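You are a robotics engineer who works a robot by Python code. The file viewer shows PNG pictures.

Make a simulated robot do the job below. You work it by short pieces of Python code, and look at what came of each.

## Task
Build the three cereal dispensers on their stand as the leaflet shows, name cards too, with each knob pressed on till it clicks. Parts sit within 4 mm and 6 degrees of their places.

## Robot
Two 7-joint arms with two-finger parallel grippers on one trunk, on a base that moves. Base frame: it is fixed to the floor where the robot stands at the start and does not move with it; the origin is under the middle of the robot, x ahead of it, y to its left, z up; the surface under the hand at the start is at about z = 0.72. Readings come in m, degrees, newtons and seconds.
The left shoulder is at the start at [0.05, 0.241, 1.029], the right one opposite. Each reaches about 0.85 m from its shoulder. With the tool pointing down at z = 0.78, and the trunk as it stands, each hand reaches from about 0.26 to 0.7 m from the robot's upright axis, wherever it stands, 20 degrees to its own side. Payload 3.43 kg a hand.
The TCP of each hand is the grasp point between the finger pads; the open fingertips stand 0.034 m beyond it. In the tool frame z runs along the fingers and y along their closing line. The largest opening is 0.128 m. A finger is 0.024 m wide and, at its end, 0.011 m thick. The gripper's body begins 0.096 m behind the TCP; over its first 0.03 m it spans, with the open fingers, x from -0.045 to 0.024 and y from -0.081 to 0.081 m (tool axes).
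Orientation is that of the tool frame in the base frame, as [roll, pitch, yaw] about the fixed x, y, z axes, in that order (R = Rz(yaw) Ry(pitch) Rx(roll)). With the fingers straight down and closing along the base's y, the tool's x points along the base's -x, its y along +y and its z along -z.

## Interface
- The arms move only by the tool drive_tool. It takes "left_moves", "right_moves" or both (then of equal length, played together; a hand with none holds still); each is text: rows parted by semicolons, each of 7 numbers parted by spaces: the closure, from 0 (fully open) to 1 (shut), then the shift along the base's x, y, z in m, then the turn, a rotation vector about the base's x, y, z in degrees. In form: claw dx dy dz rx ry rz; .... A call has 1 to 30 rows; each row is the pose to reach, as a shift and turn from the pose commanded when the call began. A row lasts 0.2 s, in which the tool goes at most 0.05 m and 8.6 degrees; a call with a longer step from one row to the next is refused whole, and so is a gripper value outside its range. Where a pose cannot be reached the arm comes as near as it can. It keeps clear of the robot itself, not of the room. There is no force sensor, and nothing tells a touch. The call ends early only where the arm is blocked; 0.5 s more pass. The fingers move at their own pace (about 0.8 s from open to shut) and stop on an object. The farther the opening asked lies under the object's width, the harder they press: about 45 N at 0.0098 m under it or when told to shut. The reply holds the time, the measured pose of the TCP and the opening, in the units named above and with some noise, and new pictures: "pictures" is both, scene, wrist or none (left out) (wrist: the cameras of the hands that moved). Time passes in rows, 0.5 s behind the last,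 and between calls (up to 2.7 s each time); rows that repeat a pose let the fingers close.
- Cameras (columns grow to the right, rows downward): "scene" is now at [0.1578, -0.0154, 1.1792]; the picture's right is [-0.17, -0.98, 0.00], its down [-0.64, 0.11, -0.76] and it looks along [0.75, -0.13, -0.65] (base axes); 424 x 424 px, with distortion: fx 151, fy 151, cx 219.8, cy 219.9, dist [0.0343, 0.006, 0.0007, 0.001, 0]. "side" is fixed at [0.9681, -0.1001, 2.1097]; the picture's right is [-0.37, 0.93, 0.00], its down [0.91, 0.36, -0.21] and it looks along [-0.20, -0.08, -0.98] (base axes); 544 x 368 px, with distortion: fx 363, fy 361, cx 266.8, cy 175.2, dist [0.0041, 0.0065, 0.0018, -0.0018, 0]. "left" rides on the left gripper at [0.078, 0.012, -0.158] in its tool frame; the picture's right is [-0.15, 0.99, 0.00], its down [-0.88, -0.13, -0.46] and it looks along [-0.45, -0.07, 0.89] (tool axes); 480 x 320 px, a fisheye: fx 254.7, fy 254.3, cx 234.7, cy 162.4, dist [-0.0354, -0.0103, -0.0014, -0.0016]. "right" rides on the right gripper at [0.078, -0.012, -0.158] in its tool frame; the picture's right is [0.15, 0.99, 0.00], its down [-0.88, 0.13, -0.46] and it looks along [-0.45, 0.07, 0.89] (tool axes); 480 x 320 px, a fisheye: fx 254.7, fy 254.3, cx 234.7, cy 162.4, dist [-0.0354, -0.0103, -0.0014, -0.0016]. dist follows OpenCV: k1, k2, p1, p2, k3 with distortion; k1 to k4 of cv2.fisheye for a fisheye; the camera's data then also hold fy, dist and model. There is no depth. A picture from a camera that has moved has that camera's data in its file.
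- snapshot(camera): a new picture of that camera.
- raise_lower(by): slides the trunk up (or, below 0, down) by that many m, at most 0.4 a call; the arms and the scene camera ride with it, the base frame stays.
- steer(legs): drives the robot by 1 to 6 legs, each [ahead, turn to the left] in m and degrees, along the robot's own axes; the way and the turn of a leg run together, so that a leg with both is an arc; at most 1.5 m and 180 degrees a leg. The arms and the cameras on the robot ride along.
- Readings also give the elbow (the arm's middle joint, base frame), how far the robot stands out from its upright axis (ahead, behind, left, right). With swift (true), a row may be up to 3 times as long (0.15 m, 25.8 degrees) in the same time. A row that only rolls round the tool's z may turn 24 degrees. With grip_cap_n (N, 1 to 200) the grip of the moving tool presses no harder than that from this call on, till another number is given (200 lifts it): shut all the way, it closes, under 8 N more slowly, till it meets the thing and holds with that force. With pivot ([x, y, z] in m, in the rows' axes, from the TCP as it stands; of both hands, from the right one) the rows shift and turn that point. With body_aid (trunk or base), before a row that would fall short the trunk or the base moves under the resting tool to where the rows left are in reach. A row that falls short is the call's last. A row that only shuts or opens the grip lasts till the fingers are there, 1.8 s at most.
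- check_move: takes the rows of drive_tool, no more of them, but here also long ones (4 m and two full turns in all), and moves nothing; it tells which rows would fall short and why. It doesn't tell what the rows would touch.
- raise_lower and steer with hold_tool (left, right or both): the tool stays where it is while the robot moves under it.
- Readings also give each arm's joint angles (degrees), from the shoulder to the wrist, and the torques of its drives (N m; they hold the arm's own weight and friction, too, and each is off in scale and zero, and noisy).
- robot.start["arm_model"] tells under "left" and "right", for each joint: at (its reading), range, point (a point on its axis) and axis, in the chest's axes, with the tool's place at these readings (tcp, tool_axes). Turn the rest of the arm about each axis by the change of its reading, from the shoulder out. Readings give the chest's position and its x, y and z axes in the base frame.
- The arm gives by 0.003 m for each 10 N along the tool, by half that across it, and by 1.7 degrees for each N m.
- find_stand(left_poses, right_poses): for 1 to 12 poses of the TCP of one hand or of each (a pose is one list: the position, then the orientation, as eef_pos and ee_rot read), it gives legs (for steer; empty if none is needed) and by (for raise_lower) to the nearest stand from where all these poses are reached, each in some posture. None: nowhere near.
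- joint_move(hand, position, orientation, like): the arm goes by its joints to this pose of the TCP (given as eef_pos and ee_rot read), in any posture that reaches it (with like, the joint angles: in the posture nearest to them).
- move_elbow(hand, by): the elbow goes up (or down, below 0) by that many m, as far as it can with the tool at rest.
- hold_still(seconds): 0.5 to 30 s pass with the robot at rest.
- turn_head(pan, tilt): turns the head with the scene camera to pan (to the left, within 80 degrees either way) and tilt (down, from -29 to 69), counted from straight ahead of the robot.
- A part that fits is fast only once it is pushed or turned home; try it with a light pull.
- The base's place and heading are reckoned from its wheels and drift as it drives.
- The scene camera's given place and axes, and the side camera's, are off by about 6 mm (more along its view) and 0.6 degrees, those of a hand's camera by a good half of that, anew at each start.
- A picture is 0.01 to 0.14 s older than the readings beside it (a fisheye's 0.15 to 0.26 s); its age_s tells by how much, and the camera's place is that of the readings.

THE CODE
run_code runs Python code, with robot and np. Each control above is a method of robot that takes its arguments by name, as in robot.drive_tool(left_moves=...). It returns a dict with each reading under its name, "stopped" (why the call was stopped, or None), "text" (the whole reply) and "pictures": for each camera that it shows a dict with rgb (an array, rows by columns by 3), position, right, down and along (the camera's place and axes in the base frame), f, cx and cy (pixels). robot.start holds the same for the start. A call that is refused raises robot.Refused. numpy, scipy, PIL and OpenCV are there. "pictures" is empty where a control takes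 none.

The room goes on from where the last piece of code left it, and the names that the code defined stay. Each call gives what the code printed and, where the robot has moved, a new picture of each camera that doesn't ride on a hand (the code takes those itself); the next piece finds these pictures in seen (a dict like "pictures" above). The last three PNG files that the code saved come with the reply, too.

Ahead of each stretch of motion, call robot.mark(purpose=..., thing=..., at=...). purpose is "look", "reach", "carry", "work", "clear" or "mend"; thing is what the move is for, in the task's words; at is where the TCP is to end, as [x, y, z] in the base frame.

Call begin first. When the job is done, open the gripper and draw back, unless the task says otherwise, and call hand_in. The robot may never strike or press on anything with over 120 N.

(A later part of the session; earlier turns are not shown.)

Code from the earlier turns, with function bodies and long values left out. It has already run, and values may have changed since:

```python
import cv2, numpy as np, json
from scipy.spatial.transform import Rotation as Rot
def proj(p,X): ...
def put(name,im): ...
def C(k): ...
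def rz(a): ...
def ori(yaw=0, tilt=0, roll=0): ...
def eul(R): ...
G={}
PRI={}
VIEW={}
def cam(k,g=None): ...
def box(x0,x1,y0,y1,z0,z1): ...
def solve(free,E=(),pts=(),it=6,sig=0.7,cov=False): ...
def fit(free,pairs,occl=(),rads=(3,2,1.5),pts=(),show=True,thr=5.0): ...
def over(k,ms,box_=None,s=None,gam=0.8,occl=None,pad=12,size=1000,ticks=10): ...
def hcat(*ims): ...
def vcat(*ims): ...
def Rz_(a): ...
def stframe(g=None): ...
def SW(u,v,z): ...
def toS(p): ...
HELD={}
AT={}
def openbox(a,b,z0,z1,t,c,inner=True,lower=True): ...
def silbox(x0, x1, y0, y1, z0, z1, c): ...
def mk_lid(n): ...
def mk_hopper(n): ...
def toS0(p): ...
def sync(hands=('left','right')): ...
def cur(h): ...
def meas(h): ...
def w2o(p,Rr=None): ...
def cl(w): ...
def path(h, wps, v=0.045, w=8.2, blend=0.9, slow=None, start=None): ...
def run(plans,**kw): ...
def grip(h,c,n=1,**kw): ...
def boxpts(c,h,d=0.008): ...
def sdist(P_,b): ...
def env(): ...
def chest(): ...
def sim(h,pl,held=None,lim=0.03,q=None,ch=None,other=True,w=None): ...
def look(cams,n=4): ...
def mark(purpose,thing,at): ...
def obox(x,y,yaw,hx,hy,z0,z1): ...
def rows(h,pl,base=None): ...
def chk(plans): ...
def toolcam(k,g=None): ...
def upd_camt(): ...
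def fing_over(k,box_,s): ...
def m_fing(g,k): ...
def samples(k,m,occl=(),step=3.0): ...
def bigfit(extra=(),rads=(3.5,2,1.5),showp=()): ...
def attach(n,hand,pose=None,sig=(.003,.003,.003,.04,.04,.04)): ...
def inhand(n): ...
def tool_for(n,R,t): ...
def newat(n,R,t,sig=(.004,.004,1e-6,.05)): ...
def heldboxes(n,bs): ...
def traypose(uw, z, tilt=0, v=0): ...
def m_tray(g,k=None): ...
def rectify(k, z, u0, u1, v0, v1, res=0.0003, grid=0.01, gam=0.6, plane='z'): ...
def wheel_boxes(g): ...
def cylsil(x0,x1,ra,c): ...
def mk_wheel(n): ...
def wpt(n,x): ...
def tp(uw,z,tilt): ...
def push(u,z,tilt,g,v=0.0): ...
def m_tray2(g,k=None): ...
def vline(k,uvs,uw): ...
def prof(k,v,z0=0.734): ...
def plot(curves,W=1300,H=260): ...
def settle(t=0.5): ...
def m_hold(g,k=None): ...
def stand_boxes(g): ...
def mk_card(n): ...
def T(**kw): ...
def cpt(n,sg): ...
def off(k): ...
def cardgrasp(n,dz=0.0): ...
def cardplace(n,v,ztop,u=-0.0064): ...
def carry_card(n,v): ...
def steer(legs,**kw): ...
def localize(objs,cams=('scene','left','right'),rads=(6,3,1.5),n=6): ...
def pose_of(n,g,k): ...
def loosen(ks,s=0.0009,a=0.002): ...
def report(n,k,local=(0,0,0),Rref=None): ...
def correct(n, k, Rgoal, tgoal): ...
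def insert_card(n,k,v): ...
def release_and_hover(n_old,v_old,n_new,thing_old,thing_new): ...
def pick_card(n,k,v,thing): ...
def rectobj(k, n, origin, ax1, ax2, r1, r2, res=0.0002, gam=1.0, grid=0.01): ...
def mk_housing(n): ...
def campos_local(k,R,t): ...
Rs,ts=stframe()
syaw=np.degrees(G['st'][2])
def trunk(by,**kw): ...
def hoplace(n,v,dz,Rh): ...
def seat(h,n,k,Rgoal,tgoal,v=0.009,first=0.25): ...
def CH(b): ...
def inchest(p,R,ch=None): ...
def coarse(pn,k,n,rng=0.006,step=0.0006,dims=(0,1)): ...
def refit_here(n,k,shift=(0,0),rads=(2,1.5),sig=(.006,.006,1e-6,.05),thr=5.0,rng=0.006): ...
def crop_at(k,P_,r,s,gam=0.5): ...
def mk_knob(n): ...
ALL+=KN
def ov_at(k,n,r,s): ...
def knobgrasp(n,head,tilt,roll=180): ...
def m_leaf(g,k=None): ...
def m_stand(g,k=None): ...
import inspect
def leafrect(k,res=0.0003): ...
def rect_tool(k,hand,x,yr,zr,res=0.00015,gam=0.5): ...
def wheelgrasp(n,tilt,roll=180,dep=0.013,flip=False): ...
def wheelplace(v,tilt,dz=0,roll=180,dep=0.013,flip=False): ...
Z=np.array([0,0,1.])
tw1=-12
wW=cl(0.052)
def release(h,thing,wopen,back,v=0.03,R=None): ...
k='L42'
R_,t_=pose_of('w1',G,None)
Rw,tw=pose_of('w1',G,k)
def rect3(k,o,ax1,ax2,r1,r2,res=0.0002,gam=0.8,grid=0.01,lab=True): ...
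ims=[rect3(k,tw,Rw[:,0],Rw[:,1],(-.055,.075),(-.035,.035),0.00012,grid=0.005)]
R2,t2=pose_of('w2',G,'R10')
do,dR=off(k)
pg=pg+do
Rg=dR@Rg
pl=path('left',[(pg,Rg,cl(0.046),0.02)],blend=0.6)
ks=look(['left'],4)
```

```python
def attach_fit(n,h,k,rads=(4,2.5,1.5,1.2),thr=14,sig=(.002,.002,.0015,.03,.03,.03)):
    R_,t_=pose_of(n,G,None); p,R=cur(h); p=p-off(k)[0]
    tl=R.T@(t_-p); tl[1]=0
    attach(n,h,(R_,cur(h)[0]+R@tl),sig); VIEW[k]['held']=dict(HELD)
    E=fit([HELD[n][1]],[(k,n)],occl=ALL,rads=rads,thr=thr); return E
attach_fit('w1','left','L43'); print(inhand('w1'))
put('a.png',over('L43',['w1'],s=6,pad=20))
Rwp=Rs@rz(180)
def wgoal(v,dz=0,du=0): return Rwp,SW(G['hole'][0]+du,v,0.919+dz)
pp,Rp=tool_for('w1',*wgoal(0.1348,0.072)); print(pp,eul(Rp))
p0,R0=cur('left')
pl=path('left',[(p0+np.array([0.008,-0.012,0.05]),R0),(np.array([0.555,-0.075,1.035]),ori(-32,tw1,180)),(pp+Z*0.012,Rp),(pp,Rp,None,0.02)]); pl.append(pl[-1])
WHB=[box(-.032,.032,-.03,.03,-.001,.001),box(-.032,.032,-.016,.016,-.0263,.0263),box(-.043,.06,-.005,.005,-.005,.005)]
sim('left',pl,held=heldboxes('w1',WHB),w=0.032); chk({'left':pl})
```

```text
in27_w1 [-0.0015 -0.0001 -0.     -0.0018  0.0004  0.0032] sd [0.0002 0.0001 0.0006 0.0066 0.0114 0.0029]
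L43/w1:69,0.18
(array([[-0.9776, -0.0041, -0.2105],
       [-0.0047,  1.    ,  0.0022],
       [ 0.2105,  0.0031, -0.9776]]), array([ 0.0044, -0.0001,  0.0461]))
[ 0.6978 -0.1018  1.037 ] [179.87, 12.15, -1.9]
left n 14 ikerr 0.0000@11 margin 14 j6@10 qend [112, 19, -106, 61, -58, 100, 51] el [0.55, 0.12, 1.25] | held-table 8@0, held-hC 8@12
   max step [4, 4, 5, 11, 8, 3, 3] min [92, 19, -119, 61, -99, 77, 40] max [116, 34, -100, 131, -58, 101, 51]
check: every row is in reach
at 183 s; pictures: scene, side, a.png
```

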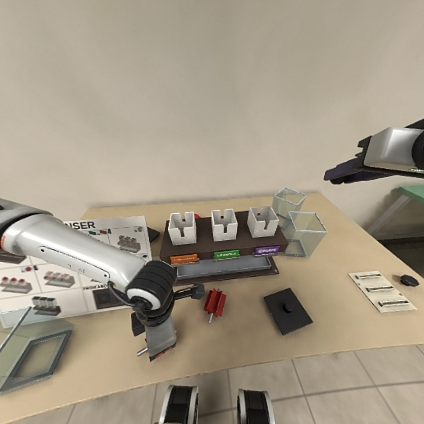

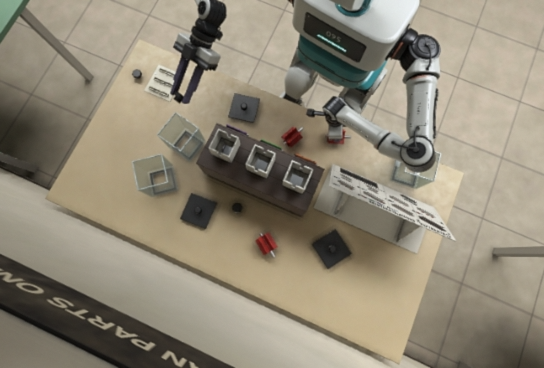

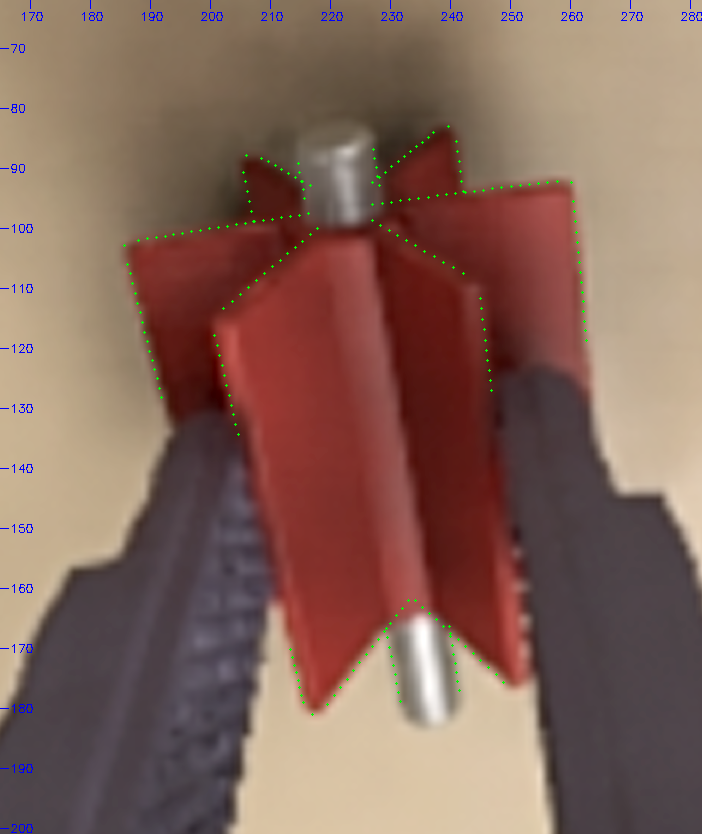

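```python
mark('carry','paddle wheel',tool_for('w1',*wgoal(0.1348))[0]); run({'left':pl})
ks=look(['left','scene'],6); loosen(ks)
put('a.png',over(ks[0],['w1','hC'],s=5,pad=20,occl=ALL))
put('b.png',over(ks[1],['w1','hC'],s=10,pad=15,occl=ALL))
```

```text
left rows 14 at [ 0.6979 -0.1019  1.0372] err mm [ 0.2 -0.1  0.2] deg [ 0.  -0.1 -0.3] w 0.0318 q [111, 19, -104, 62, -60, 101, 52] el [0.56, 0.13, 1.24] t 186.5
["left joints allow a turn about the tool's z of: [230.0, -130.0]"]
['L44', 'S44']
at 187 s; pictures: scene, side, a.png, b.png
```

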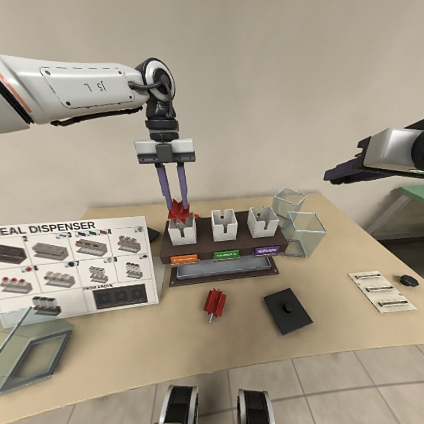

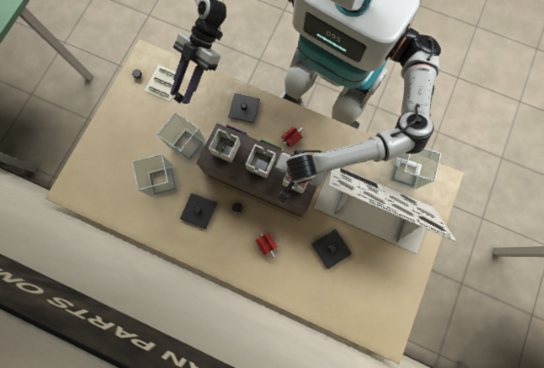

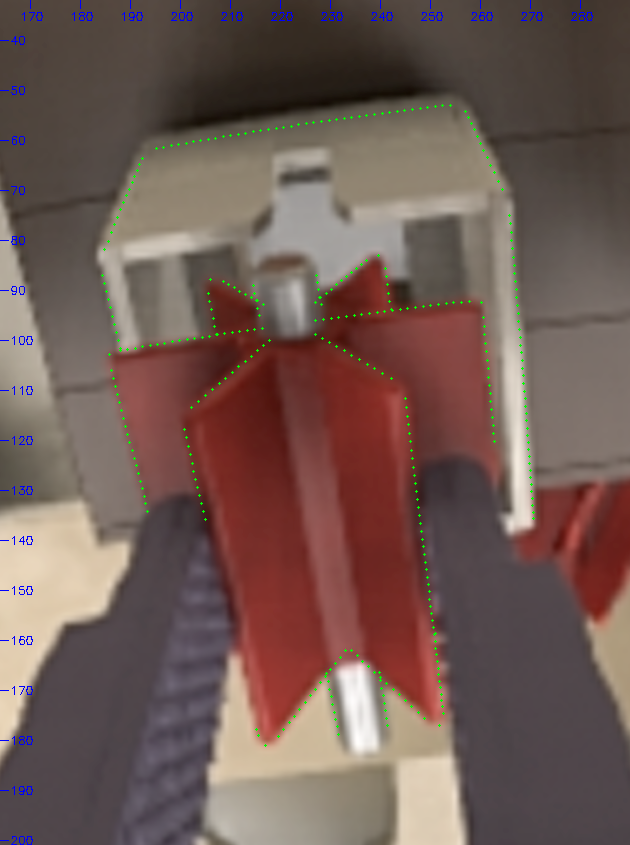

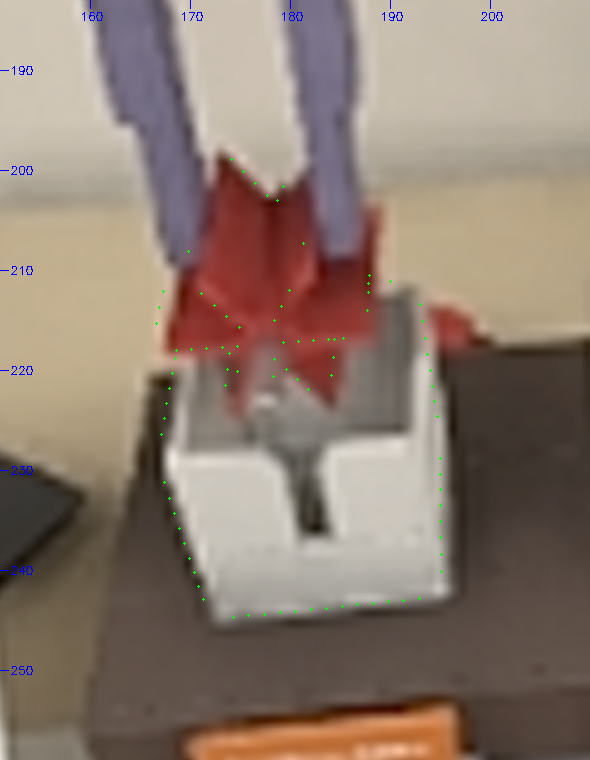

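```python
kL,kS='L44','S44'
pairs=[(kL,m) for m in('hC','w1','stand','hA')]+[(kS,m) for m in('hC','stand','hA','hB')]+[('S42',m) for m in('hC','stand','hA','hB')]
E=fit([AT['hC'],HELD['w1'][1],'v_'+kL,'v_'+kS,'v_S42'],pairs,occl=ALL,rads=(2.5,1.5,1.2),thr=8)
def rel(n,k,m,km=None):
    R1,t1=pose_of(n,G,k); R2,t2=pose_of(m,G,km); d=Rs.T@(t1-t2); 
    print(n,'rel',m,'(u,v,z) mm',(d*1000).round(1),'| x-axis in S',(Rs.T@R1[:,0]).round(3),'z-axis',(Rs.T@R1[:,2]).round(3),'|',m,'at S',toS(t2).round(4),'yaw',round((np.degrees(np.arctan2(R2[1,0],R2[0,0]))-syaw+45)%90-45,2))
rel('w1',kL,'hC'); rel('w1',kS,'hC'); print(off(kL)[0])
put('a.png',hcat(over(kL,['w1','hC'],s=6,pad=10,occl=ALL),over(kS,['w1','hC'],s=14,pad=8,occl=ALL)))
```

```text
at25_hC [ 0.6928 -0.1024  0.1308 -0.0403] sd [0.0003 0.0002 0.0006 0.0056]
in27_w1 [-0.0015 -0.0002 -0.0003  0.0019 -0.0039  0.0005] sd [0.0002 0.0001 0.0007 0.0064 0.0099 0.0029]
L44/hC:58,0.14 L44/w1:96,0.25 L44/stand:54,0.21 L44/hA:82,0.15 S44/hC:22,0.15 S44/stand:72,0.11 S44/hA:24,0.17 S44/hB:23,0.09 S42/hC:9,0.19 S42/stand:41,0.15 S42/hA:24,0.13 S42/hB:24,0.09
w1 rel hC (u,v,z) mm [ -0.2   2.1 141. ] | x-axis in S [-1.     0.001  0.003] z-axis [ 0.003 -0.001  1.   ] | hC at S [0.0765 0.134  0.8518] yaw -0.17
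w1 rel hC (u,v,z) mm [ -0.2   2.1 141. ] | x-axis in S [-1.     0.001  0.003] z-axis [ 0.003 -0.001  1.   ] | hC at S [0.0765 0.134  0.8518] yaw -0.17
[-0.0001 -0.0014 -0.0015]
at 187 s; pictures: a.png
```

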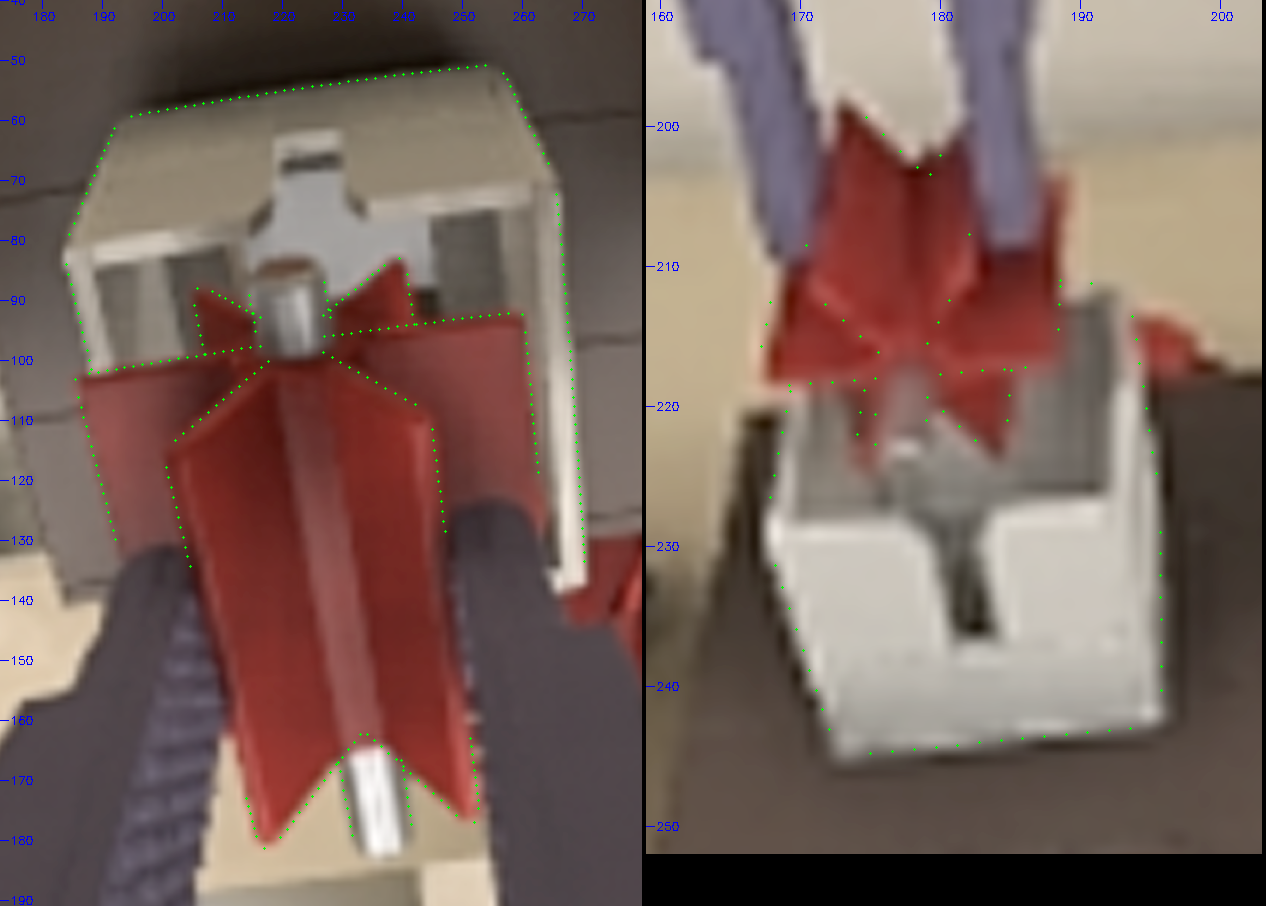

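```python
Rh,th_=pose_of('hC',G,None)
o=th_+Rh[:,0]*0.0378*np.sign((Rs.T@Rh[:,0])[0]); o[2]=0.9
a=rect3(kL,o,-Rs[:,1],Z,(-.045,.045),(-.025,.065),0.00012,grid=0.005)
o=th_-Rs[:,0]*0.0378; o[2]=0.9
b=rect3(kS,o,-Rs[:,1],Z,(-.045,.045),(-.025,.065),0.00012,grid=0.005)
put('a.png',hcat(a,b))
```

```text
at 187 s; pictures: a.png
```

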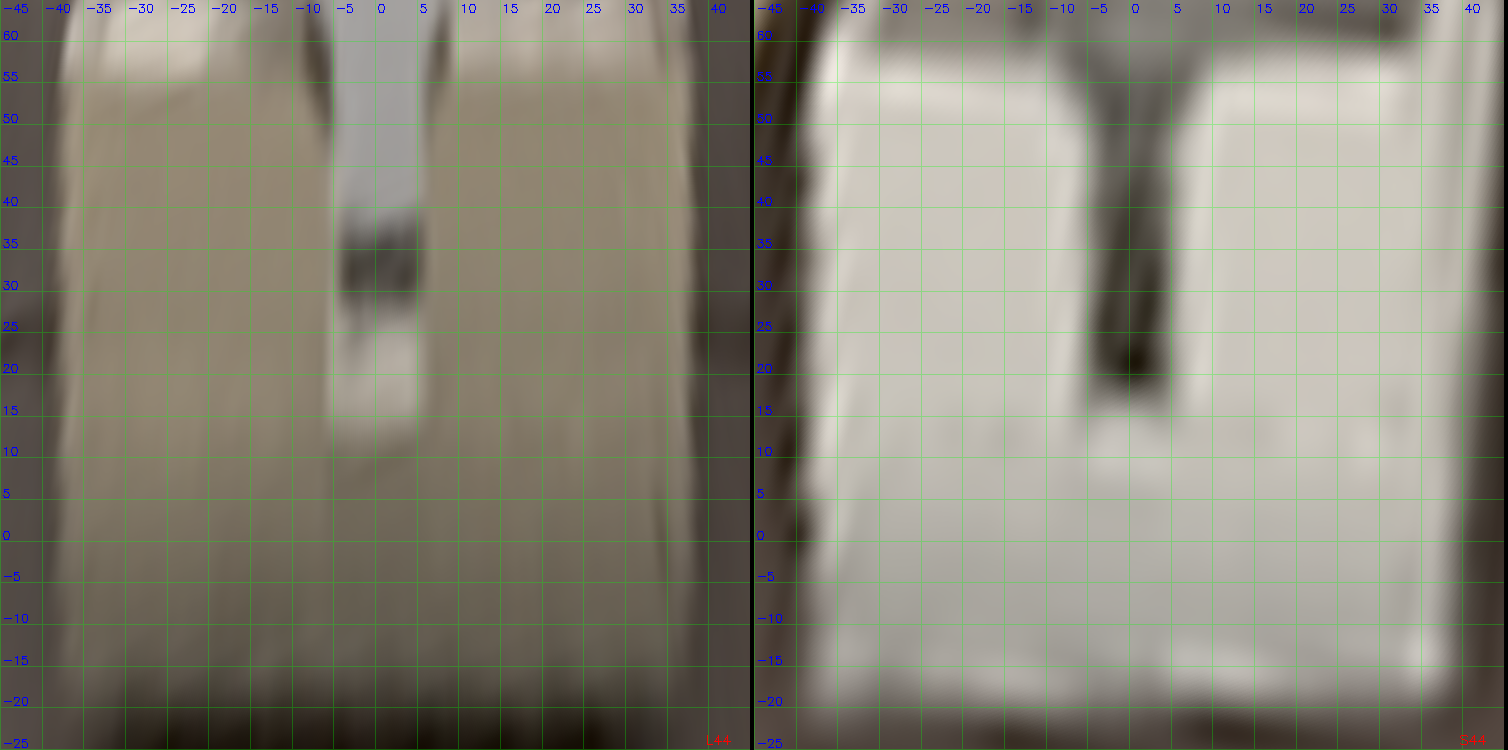

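```python
def target(h,n,k,Rg,tg):
    R1,t1=pose_of(n,G,k); pc,Rc=cur(h); dR=Rg@R1.T
    return tg+dR@(pc-t1),dR@Rc
def wheel_in(hn):
    Rh,th_=pose_of(hn,G,None); yaw=(np.degrees(np.arctan2(Rh[1,0],Rh[0,0]))-syaw+45)%90-45
    return Rs@rz(180+yaw),np.array([th_[0],th_[1],0.9187])
def lower_wheel(n,hn,k,h='left'):
    Rg,tg=wheel_in(hn); pt,Rt=target(h,n,k,Rg,tg); p0,R0=cur(h); dz=p0[2]-pt[2]
    print('shift',((pt-p0)*1000).round(1),'rot',np.degrees(Rot.from_matrix(Rt@R0.T).as_rotvec()).round(2))
    pl=path(h,[(pt+Z*(dz-0.004),Rt,None,0.006),(pt+Z*0.012,Rt,None,0.011),(pt,Rt,None,0.006)],blend=0.5); pl.append(pl[-1])
    mark('carry','paddle wheel',pt); run({h:pl})
lower_wheel('w1','hC',kL)
ks=look(['left','scene'],6); loosen(ks); kL,kS=ks
put('a.png',hcat(over(kL,['w1','hC'],s=6,pad=10,occl=ALL),over(kS,['w1','hC'],s=14,pad=8,occl=ALL)))
```

```text
shift [  0.   -2.1 -74.1] rot [-0.08 -0.15 -0.08]
left rows 11 at [ 0.6977 -0.1041  0.9647] err mm [-0.1 -0.2  1.9] deg [ 0.1  0.2 -0.2] w 0.0318 q [105, 21, -106, 67, -63, 93, 53] el [0.56, 0.13, 1.21] t 188.9
["left joints allow a turn about the tool's z of: [230.0, -130.0]"]
['L45', 'S45']
at 189 s; pictures: scene, side, a.png
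```

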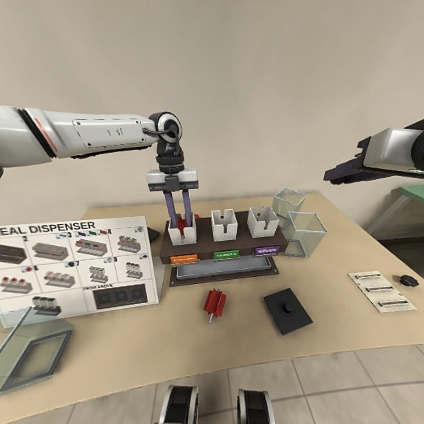

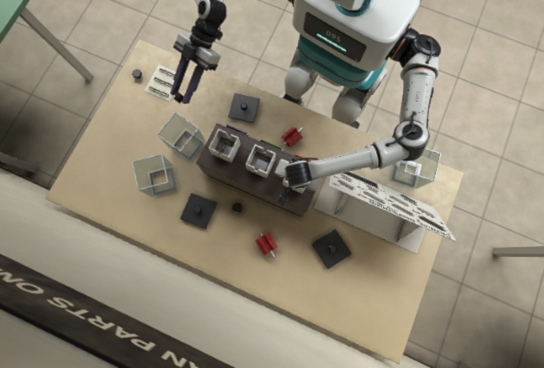

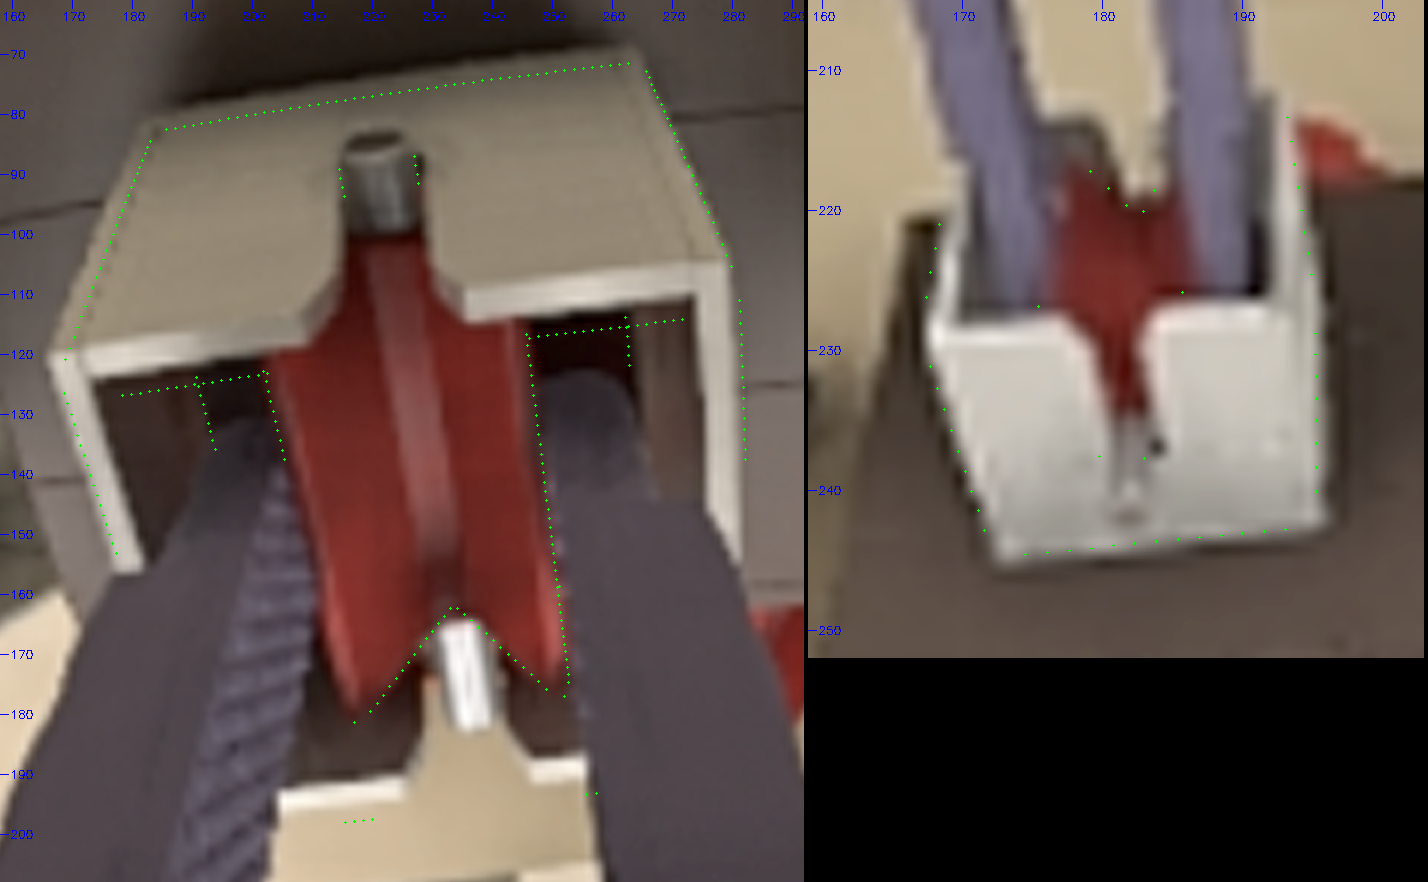

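```python
pairs=[(kL,m) for m in('hC','w1','stand','hA')]+[(kS,m) for m in('hC','stand','hA','hB')]
E=fit([HELD['w1'][1],'v_'+kL,'v_'+kS],pairs,occl=ALL,rads=(3,2,1.2),thr=8)
rel('w1',kL,'hC'); print(pose_of('w1',G,kL)[1],off(kL)[0])
put('a.png',hcat(over(kL,['w1','hC'],s=6,pad=10,occl=ALL),over(kS,['w1','hC'],s=14,pad=8,occl=ALL)))
```

```text
in27_w1 [-0.0017  0.0003 -0.0007 -0.0095 -0.002   0.0104] sd [0.0007 0.0003 0.0011 0.0127 0.0263 0.0058]
L45/hC:87,0.16 L45/w1:42,0.21 L45/stand:45,0.25 L45/hA:141,0.16 S45/hC:20,0.14 S45/stand:72,0.11 S45/hA:24,0.15 S45/hB:23,0.13
w1 rel hC (u,v,z) mm [-1.1  0.3 67.5] | x-axis in S [-1.     0.01   0.003] z-axis [0.003 0.013 1.   ] | hC at S [0.0765 0.134  0.8518] yaw -0.17
[ 0.6917 -0.1021  0.9193] [ 0.0007 -0.0021 -0.0017]
at 189 s; pictures: a.png
```

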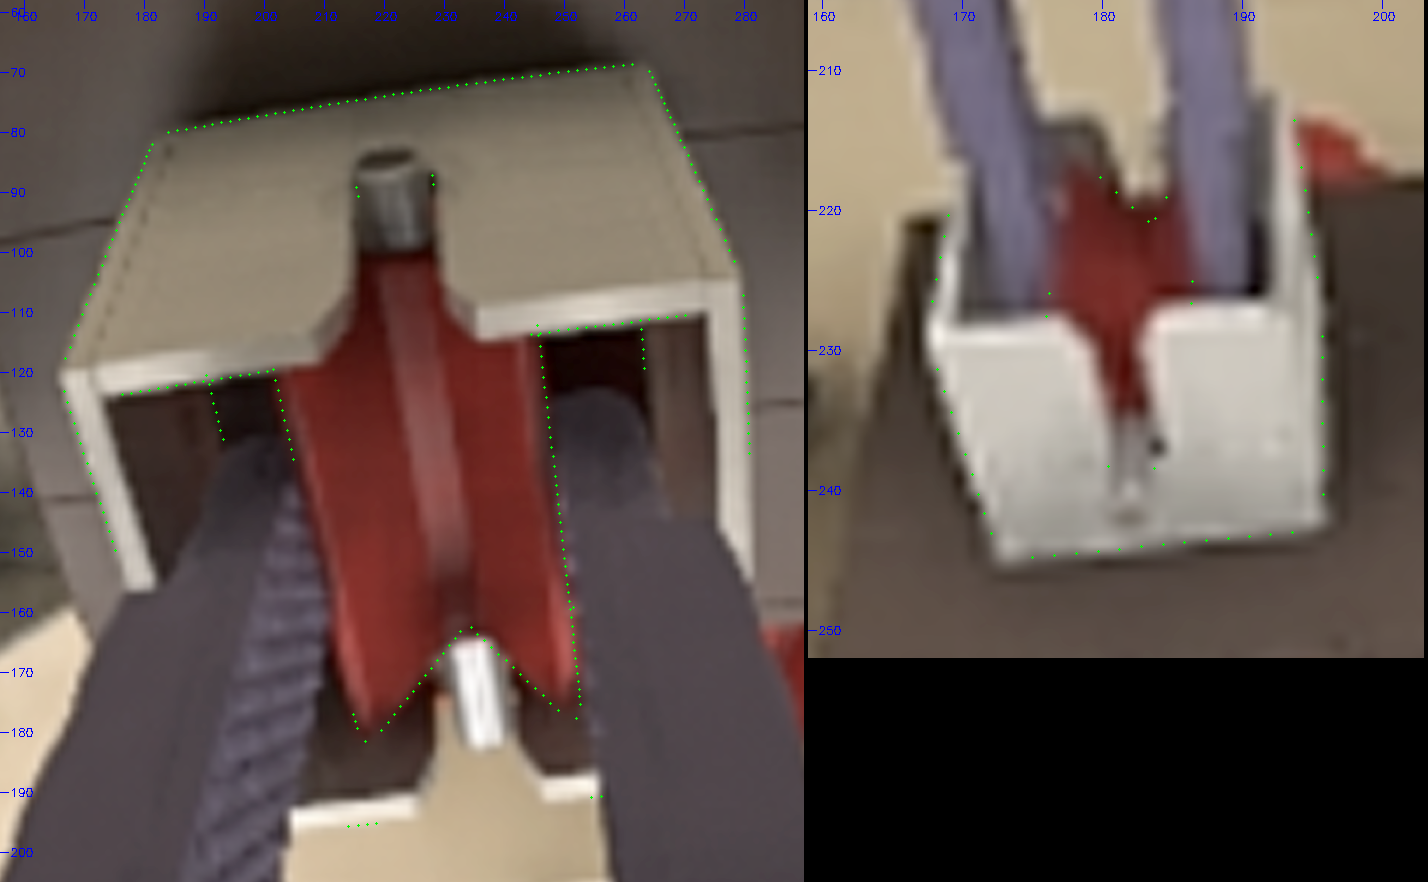

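```python
Rg_,tg_=wheel_in('hC'); newat('w1',Rg_,tg_,sig=(.002,.001,.001,.02))
release('left','paddle wheel',cl(0.039),Z*0.042,v=0.02)
tw2=15; pg,Rg=wheelgrasp('w2',tw2)
p0,R0=cur('left')
pl=path('left',[(np.array([0.64,-0.118,1.02]),ori(-8,-4,180),cl(0.045)),(np.array([0.545,-0.155,0.975]),ori(-18,8,180),cl(0.05)),(pg-Rg[:,2]*0.05,Rg,wW)]); pl.append(pl[-1])
sim('left',pl,lim=0.03)
mark('reach','paddle wheel',pg); run({'left':pl})
ks=look(['left','scene'],4); loosen(ks); kL,kS=ks
refit_here('w2',kL,thr=14)
put('a.png',hcat(over(kL,['w2'],s=7,pad=25),over(kS,['w1','hC'],s=14,pad=8,occl=ALL)))
```

```text
left rows 5 at [ 0.6977 -0.1045  1.005 ] err mm [-0.1 -0.6  0.2] deg [ 0.1  0.2 -0.2] w 0.0387 q [108, 20, -104, 65, -62, 98, 53] el [0.56, 0.13, 1.23] t 190.5
["left joints allow a turn about the tool's z of: [230.0, -130.0]"]
left n 11 ikerr 0.0000@9 margin 18 j4@10 qend [101, 15, -114, 126, -110, 69, 102] el [0.57, 0.1, 1.19] | finger-hC 15@0, finger-w1 26@0
   max step [4, 3, 3, 13, 9, 5, 7] min [101, 14, -114, 65, -110, 68, 53] max [115, 26, -103, 126, -62, 98, 102]
left rows 11 at [ 0.4934 -0.1716  0.8414] err mm [ 0.8  0.8 -1.1] deg [ 0.  -0.1 -0. ] w 0.0515 q [106, 13, -118, 127, -108, 65, 104] el [0.56, 0.09, 1.21] t 193.1
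["left joints allow a turn about the tool's z of: [280.0, -100.0]"]
['L46', 'S46']
coarse [0.0012 0.0006]
at29_w2 [ 0.5103 -0.1801  0.0269  2.6862] sd [0.0001 0.0001 0.     0.0039]
L46/w2:86,0.21
Traceback (most recent call last):
  File "code112", line 10, in <module>
    put('a.png',hcat(over(kL,['w2'],s=7,pad=25),over(kS,['w1','hC'],s=14,pad=8,occl=ALL)))
                                                ~~~~^^^^^^^^^^^^^^^^^^^^^^^^^^^^^^^^^^^^
ValueError: zero-size array to reduction operation minimum which has no identity
at 193 s; pictures: scene, side
```

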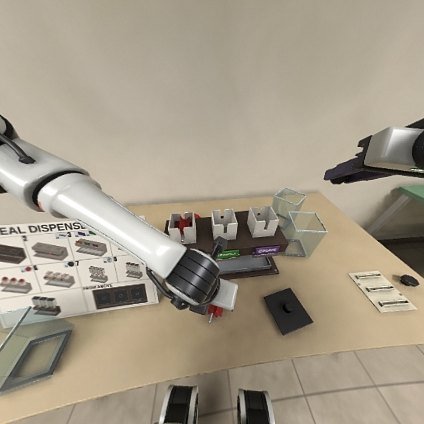

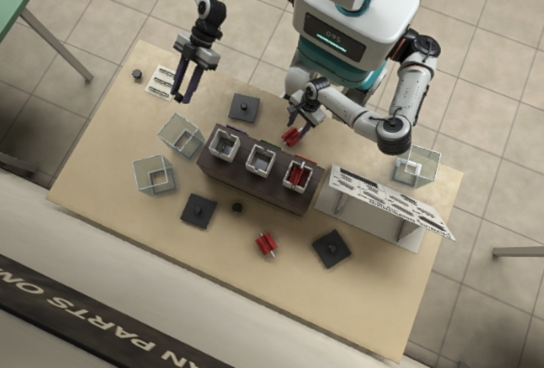

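```python
put('a.png',hcat(over(kL,['w2'],box_=(0,0,480,320),s=2.2),crop_at(kS,pose_of('w1',G,None)[1],25,12,0.8)))
do,dR=off(kL); print(do)
pg,Rg=wheelgrasp('w2',tw2); pg=pg+do; Rg=dR@Rg; print(pg,cur('left')[0])
```

```text
[-0.0019 -0.0028  0.0001]
[ 0.5035 -0.1806  0.7942] [ 0.4926 -0.1724  0.8425]
at 193 s; pictures: a.png
```

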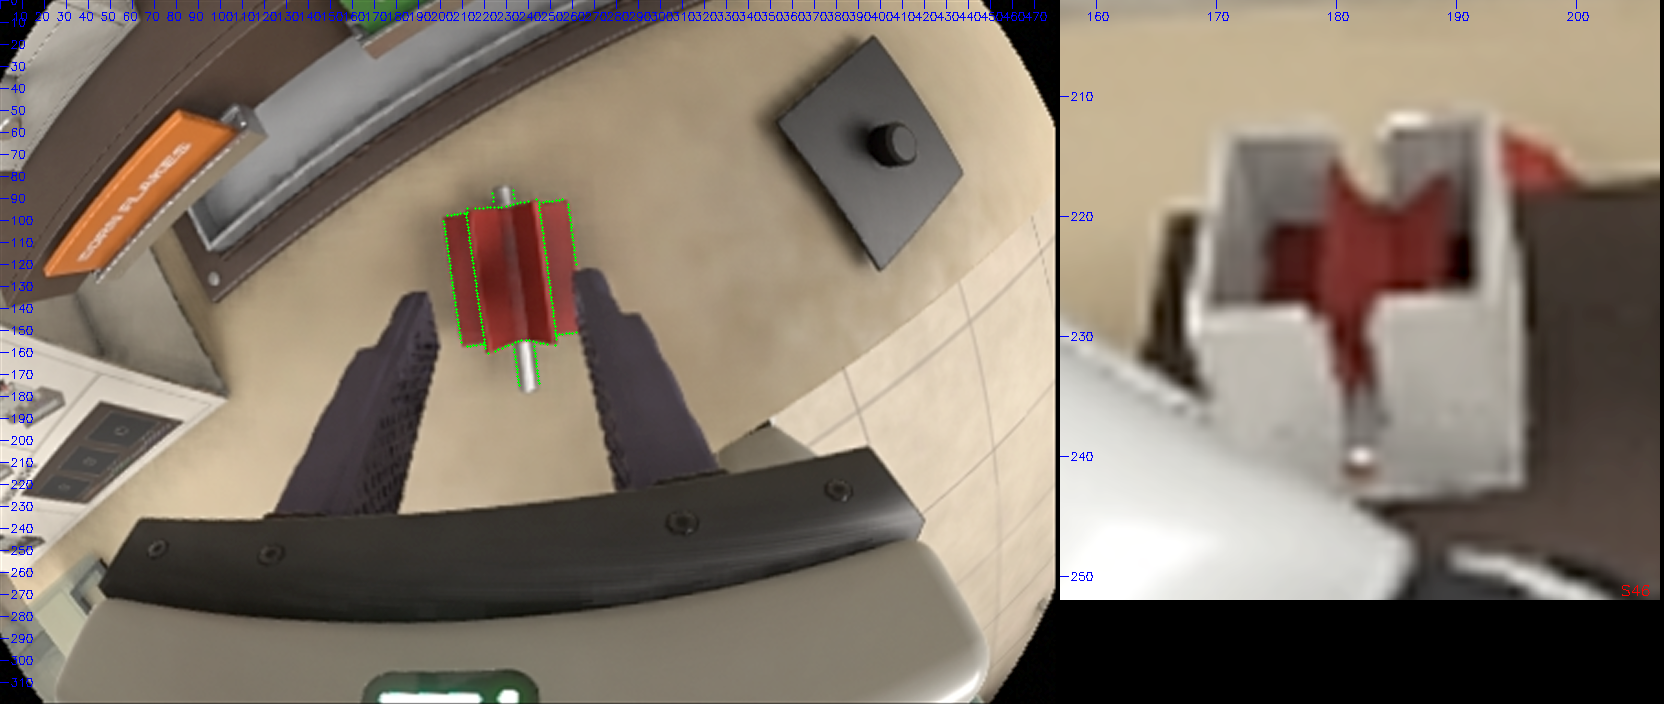

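```python
pl=path('left',[(pg,Rg,cl(0.046),0.02)],blend=0.6)
sim('left',pl,lim=0.02)
pl.append((pg,Rg,1.0))
mark('reach','paddle wheel',pg); r=run({'left':pl},grip_cap_n=20)
assert 0.029<r['left_grip_width']<0.034
ks=look(['left'],4); loosen(ks); k=ks[0]
attach_fit('w2','left',k); print(inhand('w2'))
put('a.png',over(k,['w2'],s=6,pad=20))
Rg_,tg_=wheel_in('hA')
pp,Rp=tool_for('w2',Rg_,tg_+Z*0.071); pp=pp+np.array([0,-0.0015,-0.001]); print(pp,eul(Rp))
p0,R0=cur('left')
pl=path('left',[(p0+np.array([0.0,0.0,0.05]),R0),(np.array([0.555,-0.205,1.035]),ori(-10,tw2,180)),(pp+Z*0.012,Rp),(pp,Rp,None,0.02)]); pl.append(pl[-1])
sim('left',pl,held=heldboxes('w2',WHB),w=0.032); chk({'left':pl})
```

```text
left n 5 ikerr 0.0000@0 margin 23 j4@3 qend [95, 13, -118, 121, -116, 67, 101] el [0.57, 0.09, 1.15] | finger-w2 4@4
   max step [3, 0, 1, 2, 3, 1, 1] min [95, 12, -119, 121, -116, 65, 101] max [106, 13, -117, 127, -108, 67, 104]
left rows 6 at [ 0.5045 -0.1802  0.7948] err mm [0.9 0.4 0.6] deg [0.2 0.3 0.1] w 0.0317 q [100, 10, -122, 120, -113, 62, 103] el [0.57, 0.08, 1.18] t 195.6
["left joints allow a turn about the tool's z of: [180.0, -120.0]"]
['L47']
in30_w2 [-0.0013  0.     -0.0004  0.0007  0.0045  0.0014] sd [0.0002 0.0002 0.0006 0.0091 0.0103 0.0036]
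L47/w2:74,0.16
(array([[-0.9681, -0.0023,  0.2507],
       [-0.0019,  1.    ,  0.0018],
       [-0.2507,  0.0012, -0.9681]]), array([-0.0082,  0.    ,  0.0473]))
[ 0.6834 -0.2375  1.0365] [179.89, -14.52, -2.01]
left n 13 ikerr 0.0000@0 margin 24 j4@3 qend [114, 6, -101, 74, -79, 86, 76] el [0.54, 0.05, 1.26] | held-hA 6@11, held-table 8@0
   max step [4, 3, 5, 11, 8, 4, 5] min [100, 6, -122, 74, -113, 62, 76] max [119, 16, -98, 123, -77, 86, 103]
check: every row is in reach
at 196 s; pictures: scene, side, a.png
```

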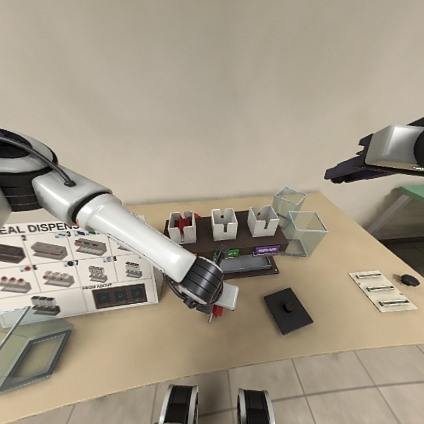

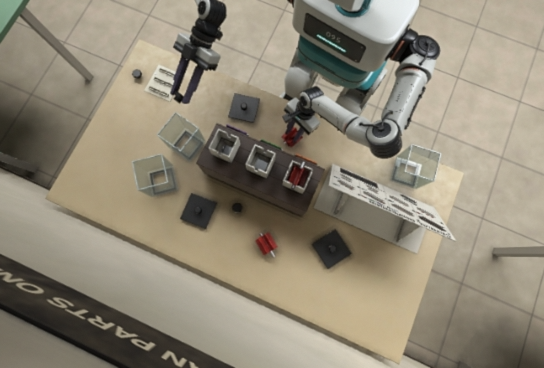

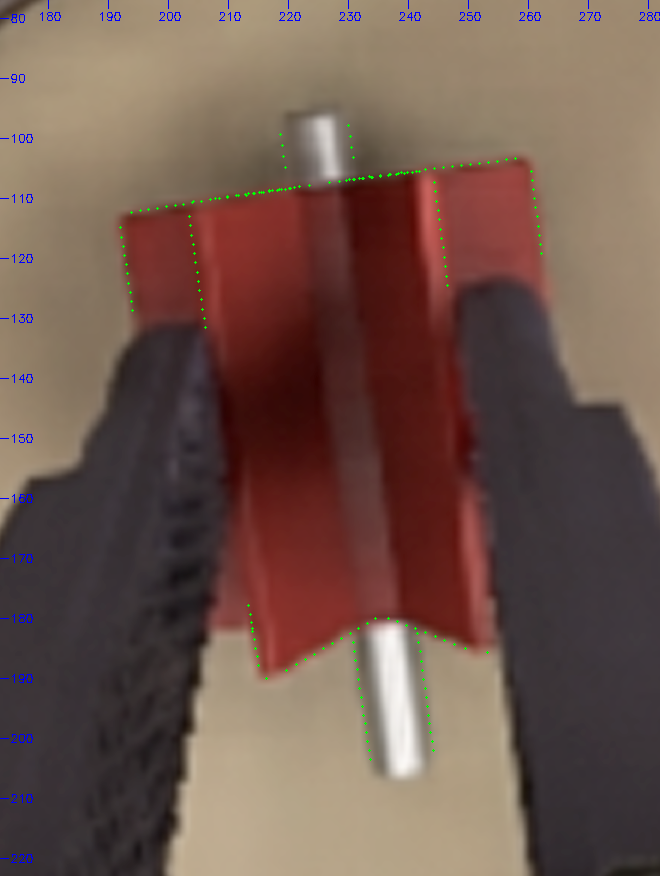

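```python
mark('carry','paddle wheel',tool_for('w2',Rg_,tg_)[0]); run({'left':pl})
ks=look(['left','scene'],6); loosen(ks); kL,kS=ks
def free_h(hn):
    R_,t_=pose_of(hn,G,None); newat(hn,R_,t_,sig=(.002,.002,.0003,.03))
    for k in ks: VIEW[k]['at'][hn]=AT[hn]
free_h('hA')
pairs=[(kL,m) for m in('hC','w2','stand','hA','hB')]+[(kS,m) for m in('hC','stand','hA','hB')]
E=fit([AT['hA'],HELD['w2'][1],'v_'+kL,'v_'+kS],pairs,occl=ALL,rads=(3,2,1.2),thr=8)
rel('w2',kL,'hA'); print(off(kL)[0])
put('a.png',hcat(over(kL,['w2','hA'],s=6,pad=10,occl=ALL),over(kS,['w2','hA'],s=14,pad=8,occl=ALL)))
```

```text
left rows 13 at [ 0.6823 -0.237   1.0384] err mm [-1.1  0.5  1.9] deg [0.  0.1 0.1] w 0.0317 q [116, 6, -104, 74, -76, 84, 76] el [0.54, 0.05, 1.27] t 198.4
["left joints allow a turn about the tool's z of: [240.0, -100.0]"]
['L48', 'S48']
at31_hA [ 0.6871 -0.237   0.1311  3.1053] sd [0.0002 0.0003 0.0003 0.0063]
in30_w2 [-0.0014 -0.0001 -0.0008  0.008   0.0055  0.0011] sd [0.0003 0.0002 0.0007 0.0144 0.0102 0.0061]
L48/hC:66,0.36 L48/w2:74,0.29 L48/stand:123,0.40 L48/hA:33,0.13 L48/hB:68,0.29 S48/hC:24,0.12 S48/stand:71,0.09 S48/hA:20,0.12 S48/hB:24,0.12
w2 rel hA (u,v,z) mm [ -1.7   1.2 138.3] | x-axis in S [-1.    -0.004  0.007] z-axis [ 0.007 -0.006  1.   ] | hA at S [ 0.0759 -0.0007  0.8521] yaw 0.06
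[ 0.0013 -0.002  -0.0013]
at 198 s; pictures: scene, side, a.png
```

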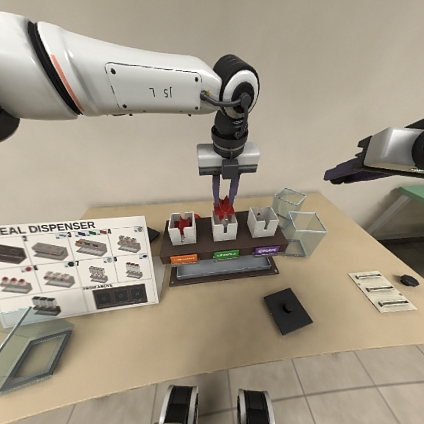

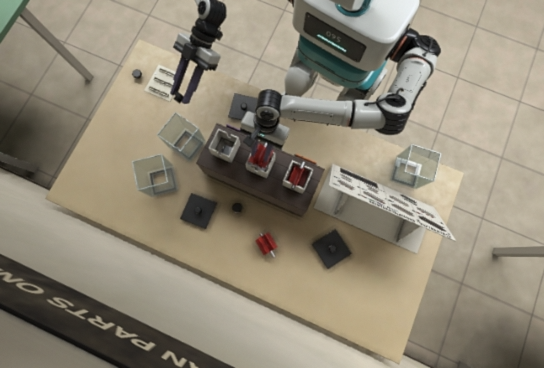

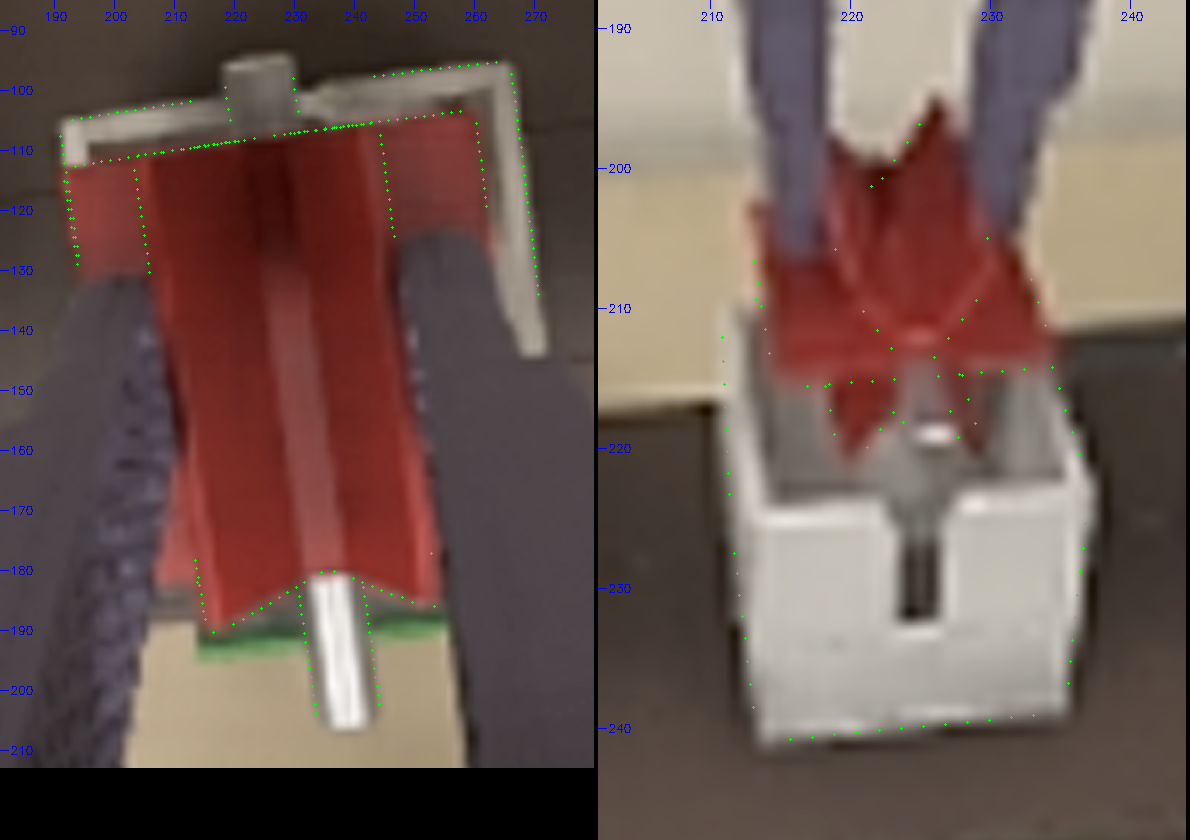

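```python
lower_wheel('w2','hA',kL)
ks=look(['left','scene'],6); loosen(ks); kL,kS=ks
pairs=[(kL,m) for m in('hC','w2','stand','hA','hB')]+[(kS,m) for m in('hC','stand','hA','hB')]
E=fit([HELD['w2'][1],'v_'+kL,'v_'+kS],pairs,occl=ALL,rads=(3,2,1.2),thr=8)
rel('w2',kL,'hA'); print(pose_of('w2',G,kL)[1],off(kL)[0])
put('a.png',hcat(over(kL,['w2','hA'],s=6,pad=10,occl=ALL),over(kS,['w2','hA'],s=14,pad=8,occl=ALL)))
```

```text
shift [  1.3  -1.  -71.7] rot [-0.37 -0.41 -0.18]
left rows 11 at [ 0.6853 -0.2384  0.9662] err mm [0.6 0.1 1.3] deg [-0.   0.1  0.1] w 0.0317 q [110, 6, -108, 78, -82, 76, 80] el [0.55, 0.06, 1.24] t 200.7
["left joints allow a turn about the tool's z of: [250.0, -90.0]"]
['L49', 'S49']
in30_w2 [-0.0008  0.0004 -0.0017 -0.0075  0.005  -0.0062] sd [0.0002 0.0002 0.0008 0.0091 0.0083 0.0057]
L49/hC:106,0.35 L49/w2:91,0.22 L49/stand:138,0.38 L49/hA:46,0.21 L49/hB:110,0.35 S49/hC:24,0.11 S49/stand:71,0.10 S49/hA:19,0.17 S49/hB:24,0.13
w2 rel hA (u,v,z) mm [ 1.4 -0.4 68.6] | x-axis in S [-1.    -0.007  0.003] z-axis [0.003 0.019 1.   ] | hA at S [ 0.0759 -0.0007  0.8521] yaw 0.06
[ 0.6886 -0.2374  0.9207] [ 0.0001 -0.0022 -0.0024]
at 201 s; pictures: scene, side, a.png
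```

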